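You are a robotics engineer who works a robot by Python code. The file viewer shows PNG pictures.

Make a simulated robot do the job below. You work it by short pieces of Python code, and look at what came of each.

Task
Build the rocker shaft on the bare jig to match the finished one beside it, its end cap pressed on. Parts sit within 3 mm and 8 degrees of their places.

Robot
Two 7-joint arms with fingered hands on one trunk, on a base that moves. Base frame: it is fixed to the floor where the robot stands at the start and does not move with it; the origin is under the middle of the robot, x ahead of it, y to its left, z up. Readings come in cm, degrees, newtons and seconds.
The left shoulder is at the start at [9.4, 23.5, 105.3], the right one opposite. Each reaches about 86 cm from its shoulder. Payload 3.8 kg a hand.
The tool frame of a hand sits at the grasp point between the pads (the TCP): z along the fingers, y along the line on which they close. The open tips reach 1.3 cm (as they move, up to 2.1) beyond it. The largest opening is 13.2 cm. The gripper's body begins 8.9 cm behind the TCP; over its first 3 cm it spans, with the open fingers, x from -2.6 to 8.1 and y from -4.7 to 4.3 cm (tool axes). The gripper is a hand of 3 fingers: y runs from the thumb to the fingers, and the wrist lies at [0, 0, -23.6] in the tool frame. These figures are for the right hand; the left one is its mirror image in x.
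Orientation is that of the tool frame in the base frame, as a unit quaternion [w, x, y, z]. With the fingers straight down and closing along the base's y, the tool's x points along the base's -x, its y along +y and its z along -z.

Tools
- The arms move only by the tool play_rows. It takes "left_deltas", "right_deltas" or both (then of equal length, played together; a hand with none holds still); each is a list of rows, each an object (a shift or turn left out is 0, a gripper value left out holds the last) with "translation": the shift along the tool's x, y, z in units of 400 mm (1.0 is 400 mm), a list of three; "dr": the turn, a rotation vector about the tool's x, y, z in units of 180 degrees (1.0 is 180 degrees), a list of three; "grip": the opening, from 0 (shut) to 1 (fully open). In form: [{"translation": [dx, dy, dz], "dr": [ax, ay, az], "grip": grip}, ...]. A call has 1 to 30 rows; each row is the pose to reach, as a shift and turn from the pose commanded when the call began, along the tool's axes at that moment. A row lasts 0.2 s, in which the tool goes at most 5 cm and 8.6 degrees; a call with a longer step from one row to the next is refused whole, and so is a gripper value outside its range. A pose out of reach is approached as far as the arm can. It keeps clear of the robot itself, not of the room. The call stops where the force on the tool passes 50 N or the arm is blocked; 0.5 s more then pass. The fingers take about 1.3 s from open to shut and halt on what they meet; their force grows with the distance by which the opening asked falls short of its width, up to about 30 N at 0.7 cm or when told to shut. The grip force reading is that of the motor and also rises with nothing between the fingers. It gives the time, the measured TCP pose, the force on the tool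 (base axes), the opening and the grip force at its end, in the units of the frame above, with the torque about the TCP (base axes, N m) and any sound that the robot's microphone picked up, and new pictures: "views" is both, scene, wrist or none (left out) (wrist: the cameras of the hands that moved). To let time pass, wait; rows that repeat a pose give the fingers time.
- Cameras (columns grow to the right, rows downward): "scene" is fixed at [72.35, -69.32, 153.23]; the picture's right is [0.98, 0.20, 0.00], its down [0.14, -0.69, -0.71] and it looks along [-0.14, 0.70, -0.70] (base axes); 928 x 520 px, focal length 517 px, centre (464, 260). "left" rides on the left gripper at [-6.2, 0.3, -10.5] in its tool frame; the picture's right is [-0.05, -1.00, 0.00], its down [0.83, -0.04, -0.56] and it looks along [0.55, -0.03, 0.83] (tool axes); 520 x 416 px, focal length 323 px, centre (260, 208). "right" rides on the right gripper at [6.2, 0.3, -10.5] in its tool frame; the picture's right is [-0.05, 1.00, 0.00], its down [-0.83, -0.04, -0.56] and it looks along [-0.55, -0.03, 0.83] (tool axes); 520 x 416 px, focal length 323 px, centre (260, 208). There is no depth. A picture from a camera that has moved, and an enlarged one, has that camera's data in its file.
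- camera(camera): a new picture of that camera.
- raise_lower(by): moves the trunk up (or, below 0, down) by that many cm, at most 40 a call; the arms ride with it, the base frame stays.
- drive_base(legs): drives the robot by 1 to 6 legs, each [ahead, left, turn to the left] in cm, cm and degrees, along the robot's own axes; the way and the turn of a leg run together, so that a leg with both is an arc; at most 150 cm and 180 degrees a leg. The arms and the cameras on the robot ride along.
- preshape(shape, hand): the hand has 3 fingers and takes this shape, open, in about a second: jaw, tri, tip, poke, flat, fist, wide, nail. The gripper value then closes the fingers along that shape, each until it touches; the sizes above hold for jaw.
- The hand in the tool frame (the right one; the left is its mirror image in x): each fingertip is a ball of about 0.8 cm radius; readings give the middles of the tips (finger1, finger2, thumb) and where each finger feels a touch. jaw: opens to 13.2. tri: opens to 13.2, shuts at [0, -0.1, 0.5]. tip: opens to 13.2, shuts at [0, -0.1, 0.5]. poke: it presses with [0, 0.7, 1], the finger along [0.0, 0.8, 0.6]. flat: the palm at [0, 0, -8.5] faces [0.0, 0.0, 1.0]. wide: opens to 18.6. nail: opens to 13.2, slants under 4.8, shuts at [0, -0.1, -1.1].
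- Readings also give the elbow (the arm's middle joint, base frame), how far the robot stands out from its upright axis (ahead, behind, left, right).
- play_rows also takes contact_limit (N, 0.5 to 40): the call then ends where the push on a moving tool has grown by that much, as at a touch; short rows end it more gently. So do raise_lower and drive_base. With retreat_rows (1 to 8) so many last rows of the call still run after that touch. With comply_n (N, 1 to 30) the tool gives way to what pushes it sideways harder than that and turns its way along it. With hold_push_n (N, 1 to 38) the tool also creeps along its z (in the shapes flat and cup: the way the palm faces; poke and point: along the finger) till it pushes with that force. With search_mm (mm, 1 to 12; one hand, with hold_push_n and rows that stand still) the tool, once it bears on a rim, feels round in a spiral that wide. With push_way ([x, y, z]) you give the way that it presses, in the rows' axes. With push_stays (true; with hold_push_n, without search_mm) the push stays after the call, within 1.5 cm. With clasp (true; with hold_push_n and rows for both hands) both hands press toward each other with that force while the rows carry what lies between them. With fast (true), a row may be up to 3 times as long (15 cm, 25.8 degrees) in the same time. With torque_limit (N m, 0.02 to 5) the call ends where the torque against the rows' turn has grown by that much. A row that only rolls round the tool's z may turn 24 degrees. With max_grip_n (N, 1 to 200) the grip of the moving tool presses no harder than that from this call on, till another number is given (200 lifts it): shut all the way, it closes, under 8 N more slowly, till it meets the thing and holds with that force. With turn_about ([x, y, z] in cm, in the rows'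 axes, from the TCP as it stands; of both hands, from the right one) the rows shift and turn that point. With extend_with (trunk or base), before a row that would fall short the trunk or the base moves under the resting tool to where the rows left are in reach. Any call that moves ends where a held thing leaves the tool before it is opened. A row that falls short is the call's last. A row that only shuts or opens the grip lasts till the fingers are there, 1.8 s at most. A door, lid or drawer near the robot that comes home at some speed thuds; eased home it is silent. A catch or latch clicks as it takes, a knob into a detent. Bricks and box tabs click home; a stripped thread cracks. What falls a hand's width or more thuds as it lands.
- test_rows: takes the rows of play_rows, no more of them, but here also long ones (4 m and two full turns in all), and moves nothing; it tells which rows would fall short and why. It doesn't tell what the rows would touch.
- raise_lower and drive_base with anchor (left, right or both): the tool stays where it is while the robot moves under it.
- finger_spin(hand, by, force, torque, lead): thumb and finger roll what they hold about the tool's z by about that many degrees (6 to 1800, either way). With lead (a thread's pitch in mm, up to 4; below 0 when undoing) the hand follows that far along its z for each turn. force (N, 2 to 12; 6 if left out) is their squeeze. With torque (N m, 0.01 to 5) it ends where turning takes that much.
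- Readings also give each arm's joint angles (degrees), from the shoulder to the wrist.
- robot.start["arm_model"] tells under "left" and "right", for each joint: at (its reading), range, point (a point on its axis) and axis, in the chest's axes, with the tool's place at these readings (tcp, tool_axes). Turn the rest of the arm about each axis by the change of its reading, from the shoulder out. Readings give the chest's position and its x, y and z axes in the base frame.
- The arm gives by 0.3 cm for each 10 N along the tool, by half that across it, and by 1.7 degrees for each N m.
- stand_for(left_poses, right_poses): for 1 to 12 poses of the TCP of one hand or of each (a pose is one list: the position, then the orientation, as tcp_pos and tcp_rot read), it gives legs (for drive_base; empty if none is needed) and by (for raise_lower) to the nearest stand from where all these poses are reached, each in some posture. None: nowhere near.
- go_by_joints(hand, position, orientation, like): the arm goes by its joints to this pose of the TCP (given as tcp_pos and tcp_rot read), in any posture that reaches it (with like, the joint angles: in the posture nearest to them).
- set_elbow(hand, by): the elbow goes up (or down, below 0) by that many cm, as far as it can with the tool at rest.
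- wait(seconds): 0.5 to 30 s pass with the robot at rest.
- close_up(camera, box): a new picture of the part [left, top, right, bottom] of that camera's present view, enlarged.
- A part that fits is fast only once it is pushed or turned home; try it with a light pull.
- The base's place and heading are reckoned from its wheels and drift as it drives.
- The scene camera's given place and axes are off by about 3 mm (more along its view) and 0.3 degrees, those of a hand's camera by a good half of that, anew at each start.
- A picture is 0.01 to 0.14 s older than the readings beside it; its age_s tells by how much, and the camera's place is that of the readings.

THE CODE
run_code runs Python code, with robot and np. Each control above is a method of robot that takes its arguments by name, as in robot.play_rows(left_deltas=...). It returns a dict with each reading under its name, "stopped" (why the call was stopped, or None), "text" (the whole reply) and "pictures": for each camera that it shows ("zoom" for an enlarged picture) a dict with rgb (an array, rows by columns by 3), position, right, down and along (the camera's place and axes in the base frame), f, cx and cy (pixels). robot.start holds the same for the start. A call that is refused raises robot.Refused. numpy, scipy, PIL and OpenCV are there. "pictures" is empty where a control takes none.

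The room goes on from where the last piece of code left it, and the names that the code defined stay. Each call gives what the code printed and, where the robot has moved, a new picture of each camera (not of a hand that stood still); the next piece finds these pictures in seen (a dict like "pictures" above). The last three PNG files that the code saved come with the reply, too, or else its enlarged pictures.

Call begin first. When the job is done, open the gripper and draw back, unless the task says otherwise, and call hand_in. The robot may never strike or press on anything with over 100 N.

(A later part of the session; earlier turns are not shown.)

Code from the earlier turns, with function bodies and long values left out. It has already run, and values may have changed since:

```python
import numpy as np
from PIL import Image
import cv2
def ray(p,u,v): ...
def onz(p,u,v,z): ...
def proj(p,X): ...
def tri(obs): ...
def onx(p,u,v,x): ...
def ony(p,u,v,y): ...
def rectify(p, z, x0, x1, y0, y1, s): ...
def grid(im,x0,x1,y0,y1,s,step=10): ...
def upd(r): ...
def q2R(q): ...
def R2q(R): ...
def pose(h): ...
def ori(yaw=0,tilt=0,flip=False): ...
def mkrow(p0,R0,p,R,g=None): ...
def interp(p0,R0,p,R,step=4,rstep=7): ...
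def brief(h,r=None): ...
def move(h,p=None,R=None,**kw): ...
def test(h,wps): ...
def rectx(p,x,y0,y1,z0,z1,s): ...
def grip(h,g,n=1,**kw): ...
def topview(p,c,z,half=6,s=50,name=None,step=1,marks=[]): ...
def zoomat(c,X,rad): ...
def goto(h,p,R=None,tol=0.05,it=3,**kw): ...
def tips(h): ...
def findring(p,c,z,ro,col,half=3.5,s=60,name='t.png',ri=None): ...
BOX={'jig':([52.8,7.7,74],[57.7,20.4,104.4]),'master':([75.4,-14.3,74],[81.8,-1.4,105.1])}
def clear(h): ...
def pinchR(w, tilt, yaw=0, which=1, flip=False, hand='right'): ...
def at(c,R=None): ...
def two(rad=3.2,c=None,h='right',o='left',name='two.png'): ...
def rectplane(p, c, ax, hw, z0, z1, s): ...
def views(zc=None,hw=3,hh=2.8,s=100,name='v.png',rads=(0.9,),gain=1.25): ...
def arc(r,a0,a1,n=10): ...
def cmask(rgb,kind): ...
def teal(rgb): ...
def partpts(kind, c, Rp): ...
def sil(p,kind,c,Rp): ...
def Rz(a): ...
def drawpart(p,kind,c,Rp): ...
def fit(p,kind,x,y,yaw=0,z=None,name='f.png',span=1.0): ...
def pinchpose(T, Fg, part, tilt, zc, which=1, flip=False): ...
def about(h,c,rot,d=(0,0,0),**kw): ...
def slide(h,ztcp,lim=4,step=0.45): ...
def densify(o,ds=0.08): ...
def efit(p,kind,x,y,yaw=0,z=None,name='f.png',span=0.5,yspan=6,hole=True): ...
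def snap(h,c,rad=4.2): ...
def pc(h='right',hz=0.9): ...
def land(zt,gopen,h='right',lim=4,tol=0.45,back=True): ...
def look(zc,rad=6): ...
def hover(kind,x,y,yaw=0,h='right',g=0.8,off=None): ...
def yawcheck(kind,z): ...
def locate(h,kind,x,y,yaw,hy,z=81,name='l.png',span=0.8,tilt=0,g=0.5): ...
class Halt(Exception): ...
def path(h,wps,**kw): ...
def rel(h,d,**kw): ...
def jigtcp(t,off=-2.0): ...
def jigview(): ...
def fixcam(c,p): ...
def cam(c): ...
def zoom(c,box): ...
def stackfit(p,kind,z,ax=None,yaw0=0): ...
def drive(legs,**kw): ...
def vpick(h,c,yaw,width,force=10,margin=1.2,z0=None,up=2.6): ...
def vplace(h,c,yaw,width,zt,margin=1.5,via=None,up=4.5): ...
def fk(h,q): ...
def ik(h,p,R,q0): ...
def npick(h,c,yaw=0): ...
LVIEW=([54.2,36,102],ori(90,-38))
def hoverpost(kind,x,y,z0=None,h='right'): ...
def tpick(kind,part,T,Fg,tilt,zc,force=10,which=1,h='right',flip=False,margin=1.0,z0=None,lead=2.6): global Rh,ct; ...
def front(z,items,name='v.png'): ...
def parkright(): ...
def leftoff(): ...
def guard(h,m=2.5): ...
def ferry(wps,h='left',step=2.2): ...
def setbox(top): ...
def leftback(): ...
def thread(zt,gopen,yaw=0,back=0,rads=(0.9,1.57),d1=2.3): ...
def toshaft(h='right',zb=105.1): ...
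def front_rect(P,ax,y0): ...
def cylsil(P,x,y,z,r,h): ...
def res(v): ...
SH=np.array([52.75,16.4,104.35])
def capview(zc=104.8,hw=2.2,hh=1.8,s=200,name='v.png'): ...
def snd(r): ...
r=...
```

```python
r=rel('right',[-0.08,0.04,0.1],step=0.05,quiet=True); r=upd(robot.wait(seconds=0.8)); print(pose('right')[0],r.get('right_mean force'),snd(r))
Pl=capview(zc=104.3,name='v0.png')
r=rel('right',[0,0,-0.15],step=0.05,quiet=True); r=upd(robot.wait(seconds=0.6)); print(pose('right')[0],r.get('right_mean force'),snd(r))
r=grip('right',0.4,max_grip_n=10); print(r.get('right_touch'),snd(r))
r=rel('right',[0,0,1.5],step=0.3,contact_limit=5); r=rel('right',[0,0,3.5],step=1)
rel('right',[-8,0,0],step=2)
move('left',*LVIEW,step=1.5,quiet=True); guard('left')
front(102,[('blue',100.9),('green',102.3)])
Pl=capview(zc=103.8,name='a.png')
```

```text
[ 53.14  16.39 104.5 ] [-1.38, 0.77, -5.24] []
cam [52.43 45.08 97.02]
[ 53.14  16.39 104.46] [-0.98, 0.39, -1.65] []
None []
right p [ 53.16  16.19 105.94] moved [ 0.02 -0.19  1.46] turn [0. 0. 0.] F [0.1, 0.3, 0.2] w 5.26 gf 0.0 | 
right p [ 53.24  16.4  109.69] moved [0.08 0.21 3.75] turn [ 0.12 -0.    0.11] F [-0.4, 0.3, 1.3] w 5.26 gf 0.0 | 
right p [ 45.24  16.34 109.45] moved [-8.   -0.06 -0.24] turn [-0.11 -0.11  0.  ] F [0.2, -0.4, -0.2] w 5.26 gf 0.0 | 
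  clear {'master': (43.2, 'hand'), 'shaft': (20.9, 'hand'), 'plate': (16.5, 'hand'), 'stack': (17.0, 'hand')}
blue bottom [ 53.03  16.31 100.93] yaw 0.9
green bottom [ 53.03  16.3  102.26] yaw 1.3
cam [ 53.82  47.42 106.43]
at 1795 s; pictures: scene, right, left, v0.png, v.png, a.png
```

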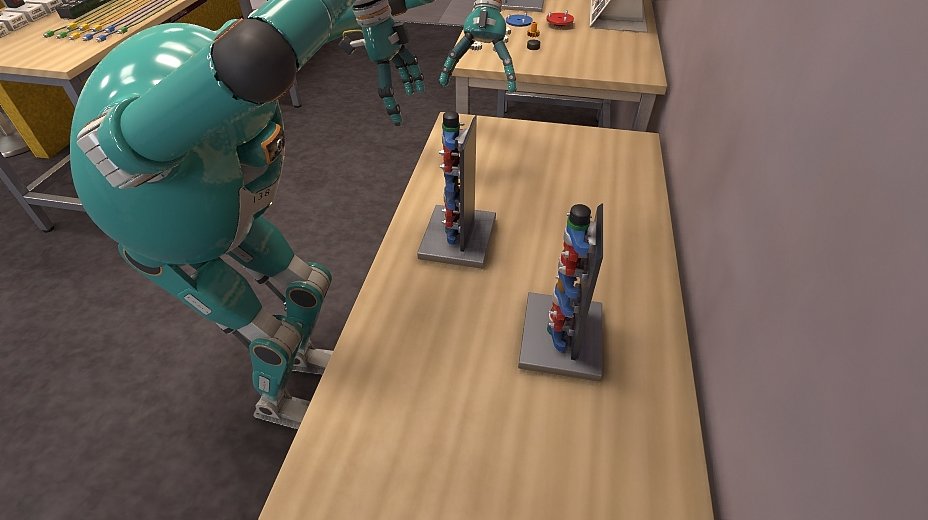

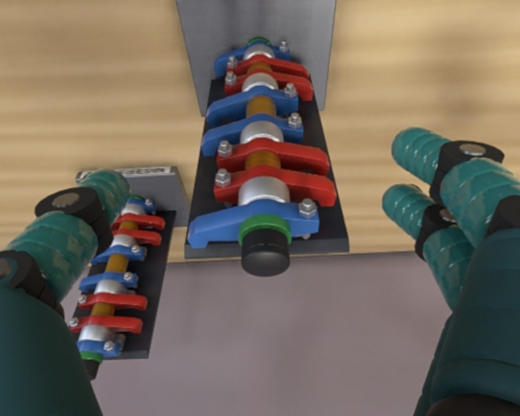

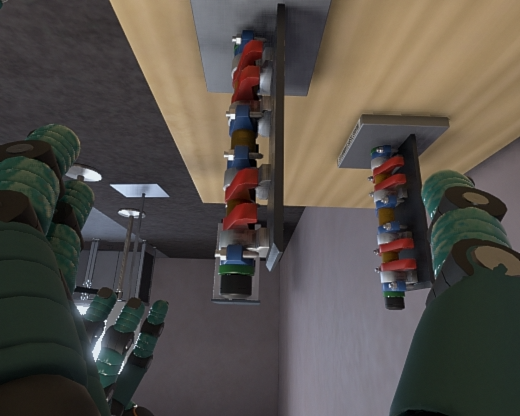

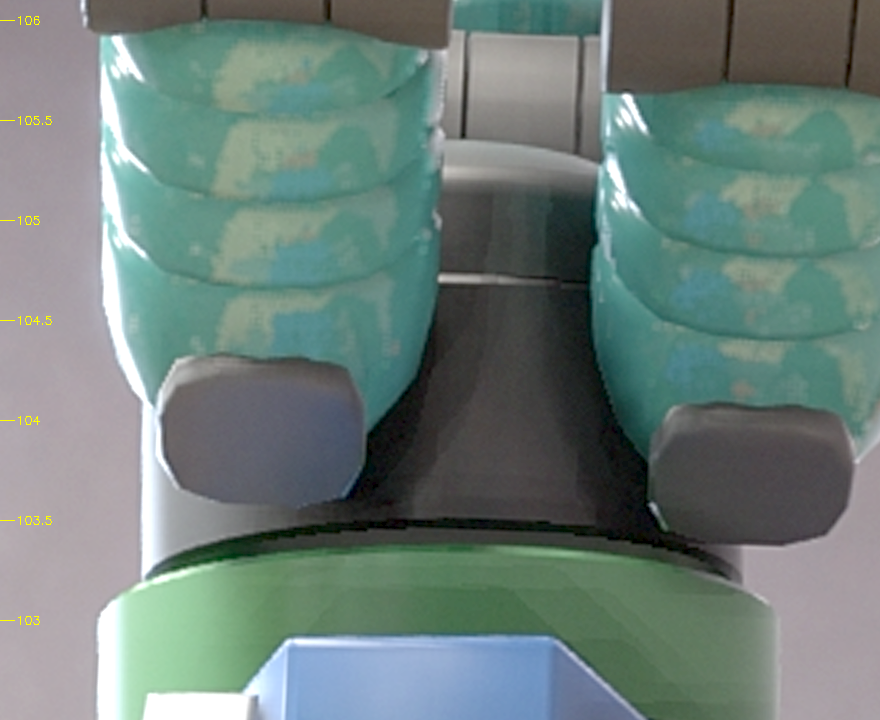

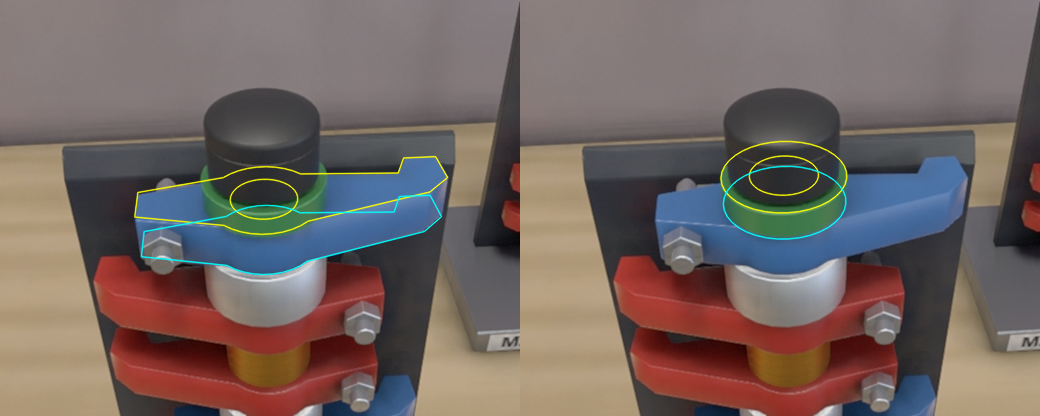

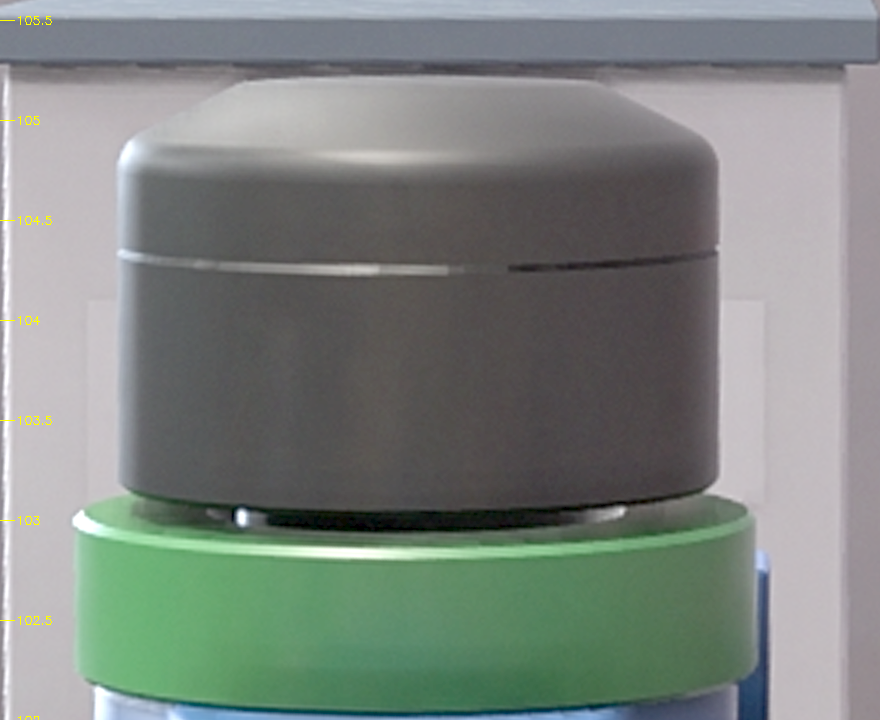

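```python
setbox(103.2); BOX['shaft']=([51.5,14.8,74],[54.5,17.9,105.3])
ims=[]
for c in ([SH[0],SH[1],102.5],[77.7,-6.85,102.5]):
    c=np.array(c); p=zoomat('left',c,4.2); im=rectplane(p,c,(1,0),3,99,106,90); ims.append(np.clip(255*(im/255.)**0.65*1.2,0,255).astype(np.uint8))
Image.fromarray(np.hstack(ims)).save('c.png')
front(92,[('red',94.5),('blue',91.3)],name='v1.png')
front(85,[('blue',86.7),('red',83.5)],name='v2.png'); clear('right')
```

```text
red bottom [53.03 16.35 94.66] yaw 1.1
blue bottom [53.03 16.32 91.47] yaw -1.0
blue bottom [53.03 16.45 86.73] yaw 0.2
red bottom [53.02 16.46 83.47] yaw 3.1
  clear {'master': (32.3, 'upper'), 'shaft': (5.0, 'hand'), 'plate': (9.5, 'hand'), 'stack': (4.8, 'hand')}
at 1797 s; pictures: scene, right, c.png, v1.png, v2.png
```

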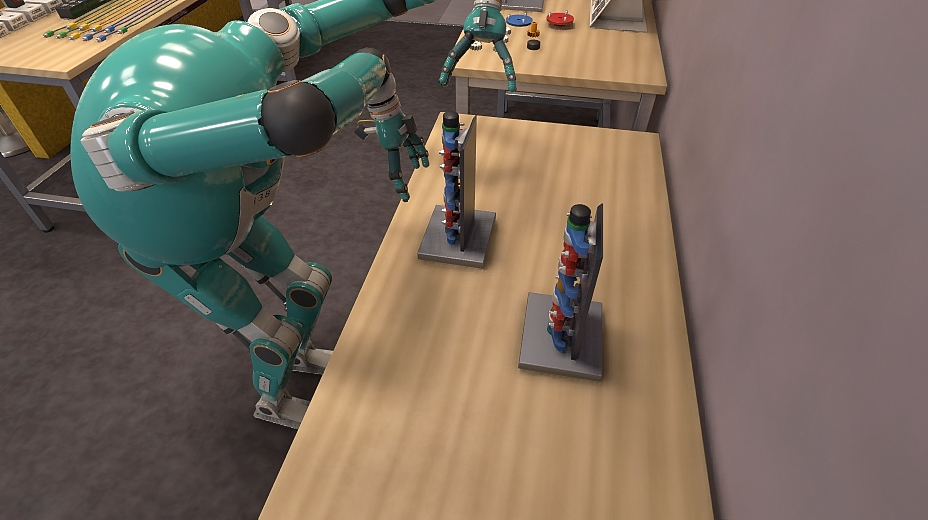

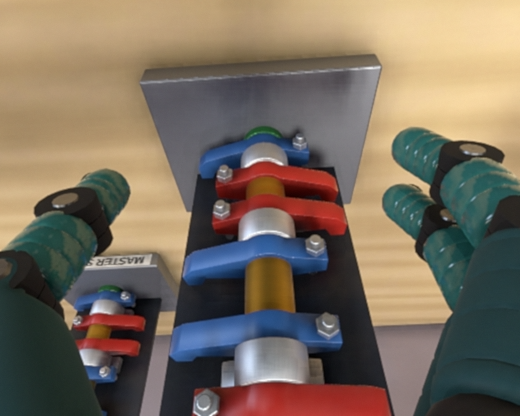

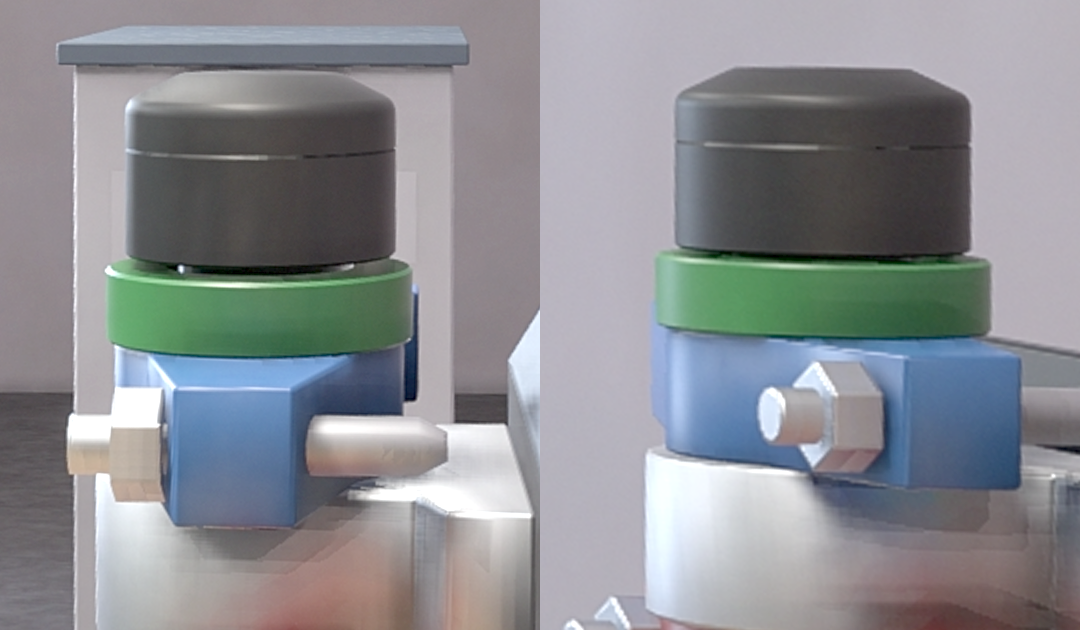

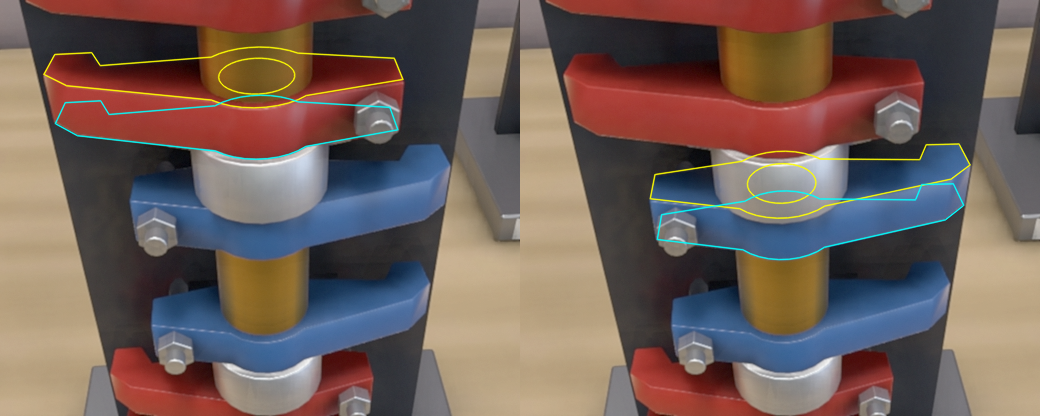

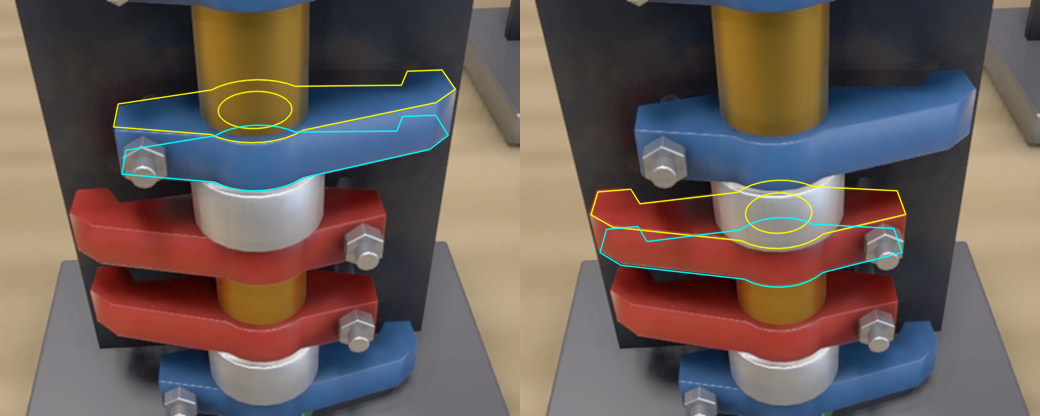

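```python
front(79,[('red',80.3),('blue',77.1)],name='v2.png'); clear('right')
path('right',[([42,10,92],ori(0,16))],step=2.5,quiet=True)
move('left',[54.5,36,87],ori(90,-50),step=1.8,quiet=True); guard('left'); brief('left')
ims=[]
for zc in (96.7,82.4):
    c=np.array([54.0,21.4,zc]); p=zoomat('left',c,4.2); im=rectplane(p,c,(1,0),3.6,zc-3.5,zc+3.5,75); ims.append(np.clip(255*(im/255.)**0.65*1.2,0,255).astype(np.uint8))
Image.fromarray(np.hstack(ims)).save('c.png'); print(p['position'])
```

```text
red bottom [53.02 16.36 80.52] yaw 1.1
blue bottom [53.04 16.31 77.32] yaw -1.0
  clear {'master': (30.2, 'upper'), 'shaft': (5.0, 'hand'), 'plate': (9.5, 'hand'), 'stack': (4.8, 'hand')}
  clear {'master': (44.1, 'hand'), 'shaft': (21.1, 'hand'), 'plate': (16.4, 'hand'), 'stack': (17.4, 'hand')}
left p [54.52 36.1  86.85] z [ 0.   -0.76 -0.65] y [-1. -0.  0.] F [0.8, -0.5, 0.8] w 13.07 gf 0.0 J [69.5, 76.2, -39.7, 83.8, -50.8, 73.3, 14.9] el [25.77, 62.43, 102.21] stop None
[53.92 48.09 88.9 ]
at 1802 s; pictures: scene, right, left, v2.png, c.png
```

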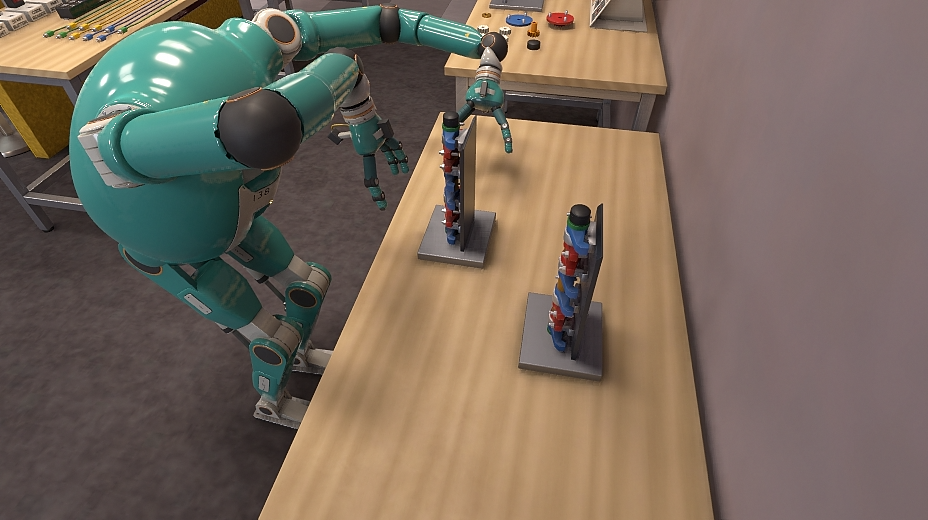

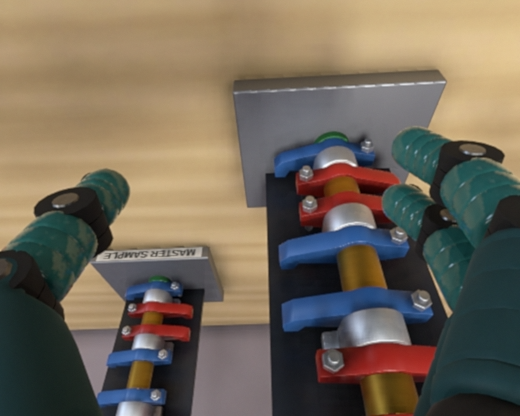

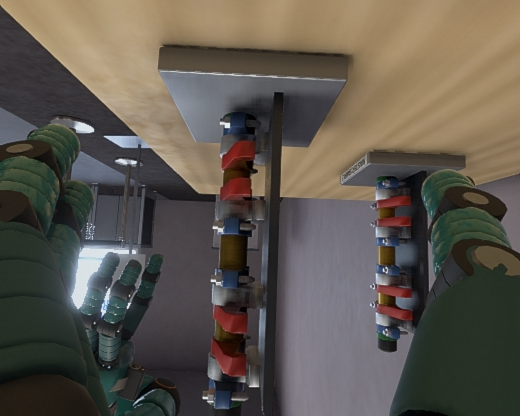

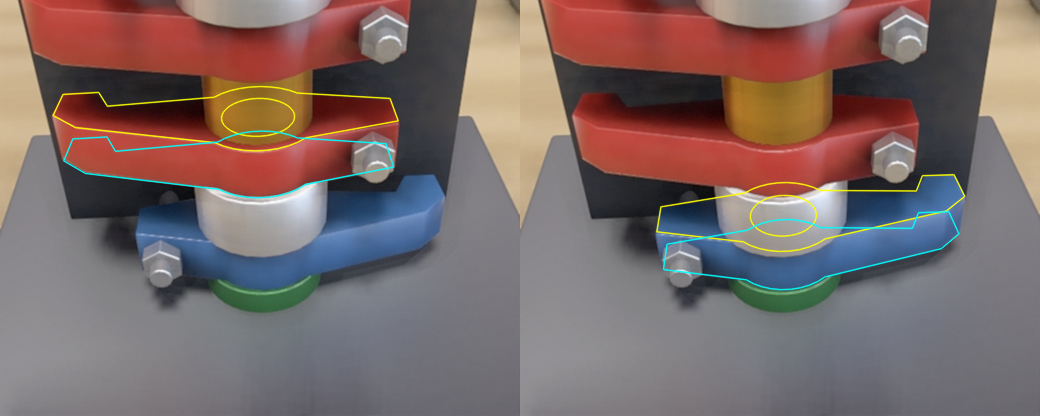

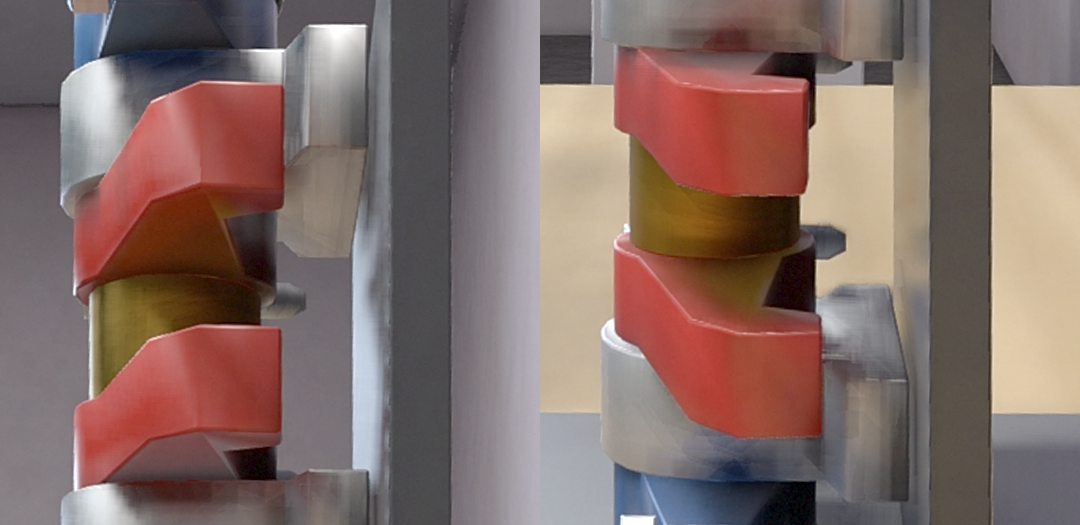

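```python
path('right',[([42,-14,95],ori(0,16))],step=2.5,quiet=True,grip=1.0); clear('right')
path('left',[([50,44,97],ori(90,-35))],step=2.0,quiet=True,grip=1.0); clear('left')
r=upd(robot.wait(seconds=3)); print(snd(r)); brief('left'); brief('right')
a=zoomat('scene',[53,16.3,90],19); b=zoomat('scene',[77.8,-6.85,90],19)
Image.fromarray(np.hstack([a['rgb'][:,230:700],b['rgb'][:,230:700]])).save('v.png')
s0=robot.start['pictures']['scene']['rgb']; s1=cam('scene')['rgb']
Image.fromarray(np.hstack([cv2.resize(s[90:420,330:700],None,fx=1.5,fy=1.5) for s in (s0,s1)])).save('c.png')
```

```text
clear {'master': (31.3, 'hand'), 'shaft': (26.7, 'hand'), 'plate': (24.7, 'hand'), 'stack': (23.2, 'hand')}
  clear {'master': (51.4, 'hand'), 'shaft': (27.2, 'hand'), 'plate': (23.2, 'hand'), 'stack': (23.5, 'hand')}
[]
left p [50.12 44.   97.11] z [-0.   -0.57 -0.82] y [-1.  0.  0.] F [-0.2, 0.0, -0.4] w 13.07 gf 0.0 J [77.5, 92.0, -37.5, 89.9, -52.0, 87.3, 22.5] el [21.79, 65.01, 110.75] stop None
right p [ 41.94 -13.86  95.11] z [ 0.28 -0.   -0.96] y [ 0.  1. -0.] F [-0.1, 0.9, 0.6] w 13.21 gf 0.2 J [128.2, 97.8, -85.7, 136.7, 95.5, -79.4, -22.9] el [20.5, -39.75, 118.72] stop None
at 1809 s; pictures: scene, right, left, v.png, c.png
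```

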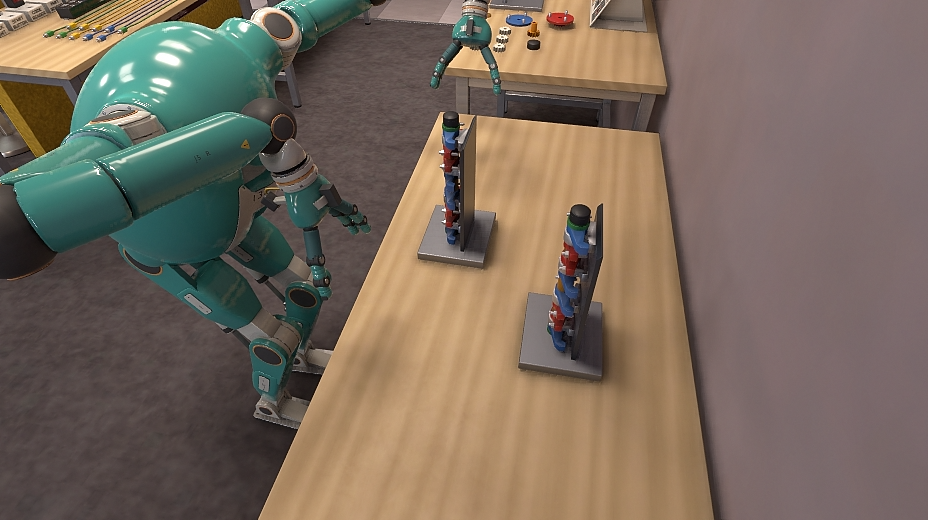

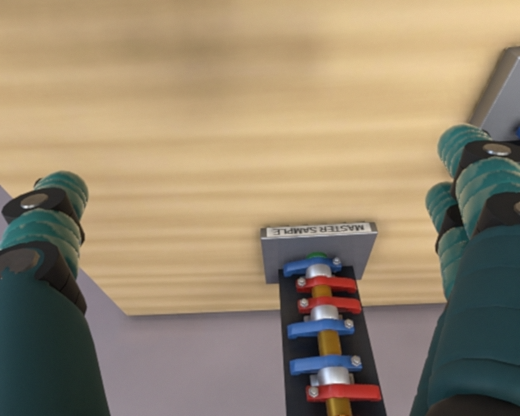

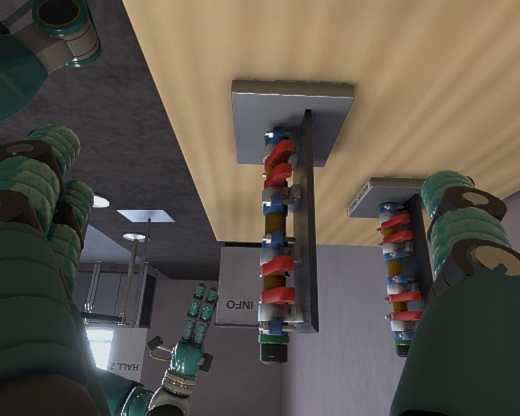

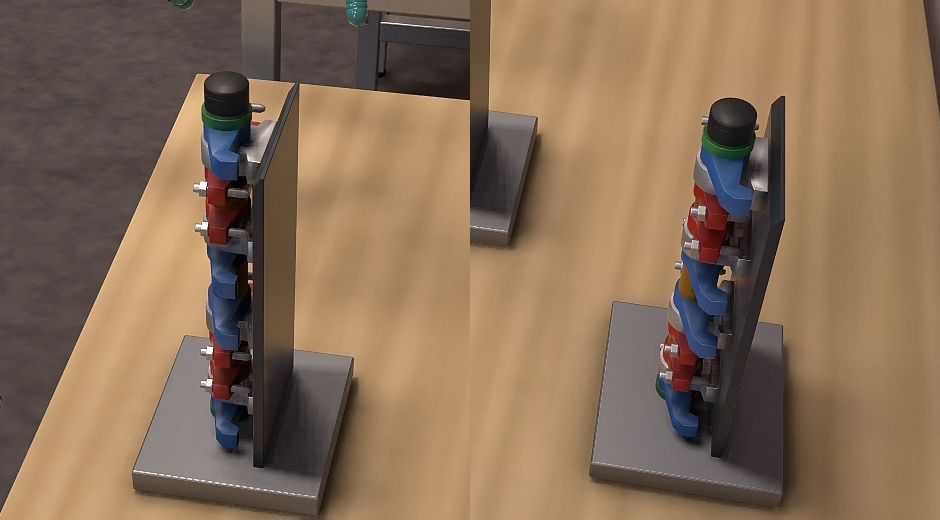

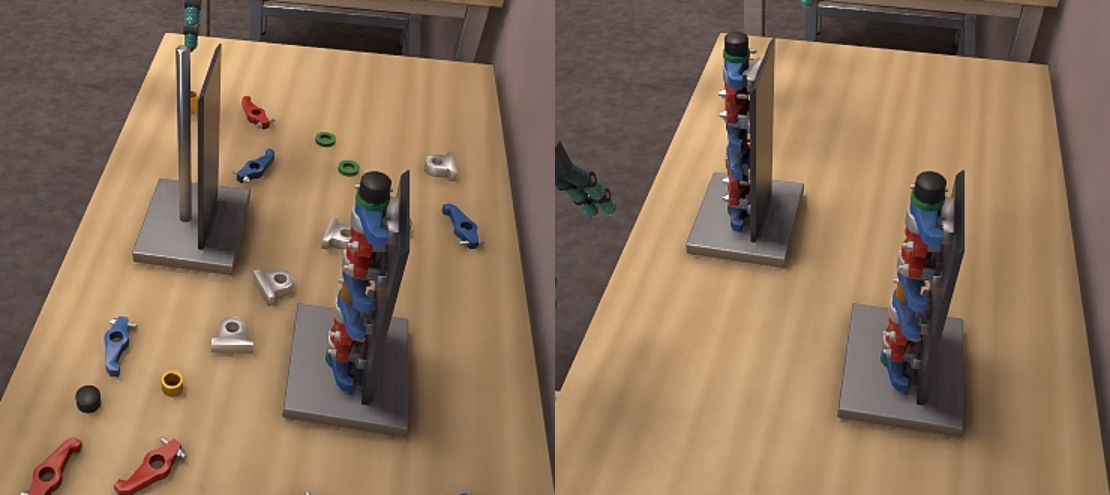

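Request:
hand_in()

```text
Handed in.
```

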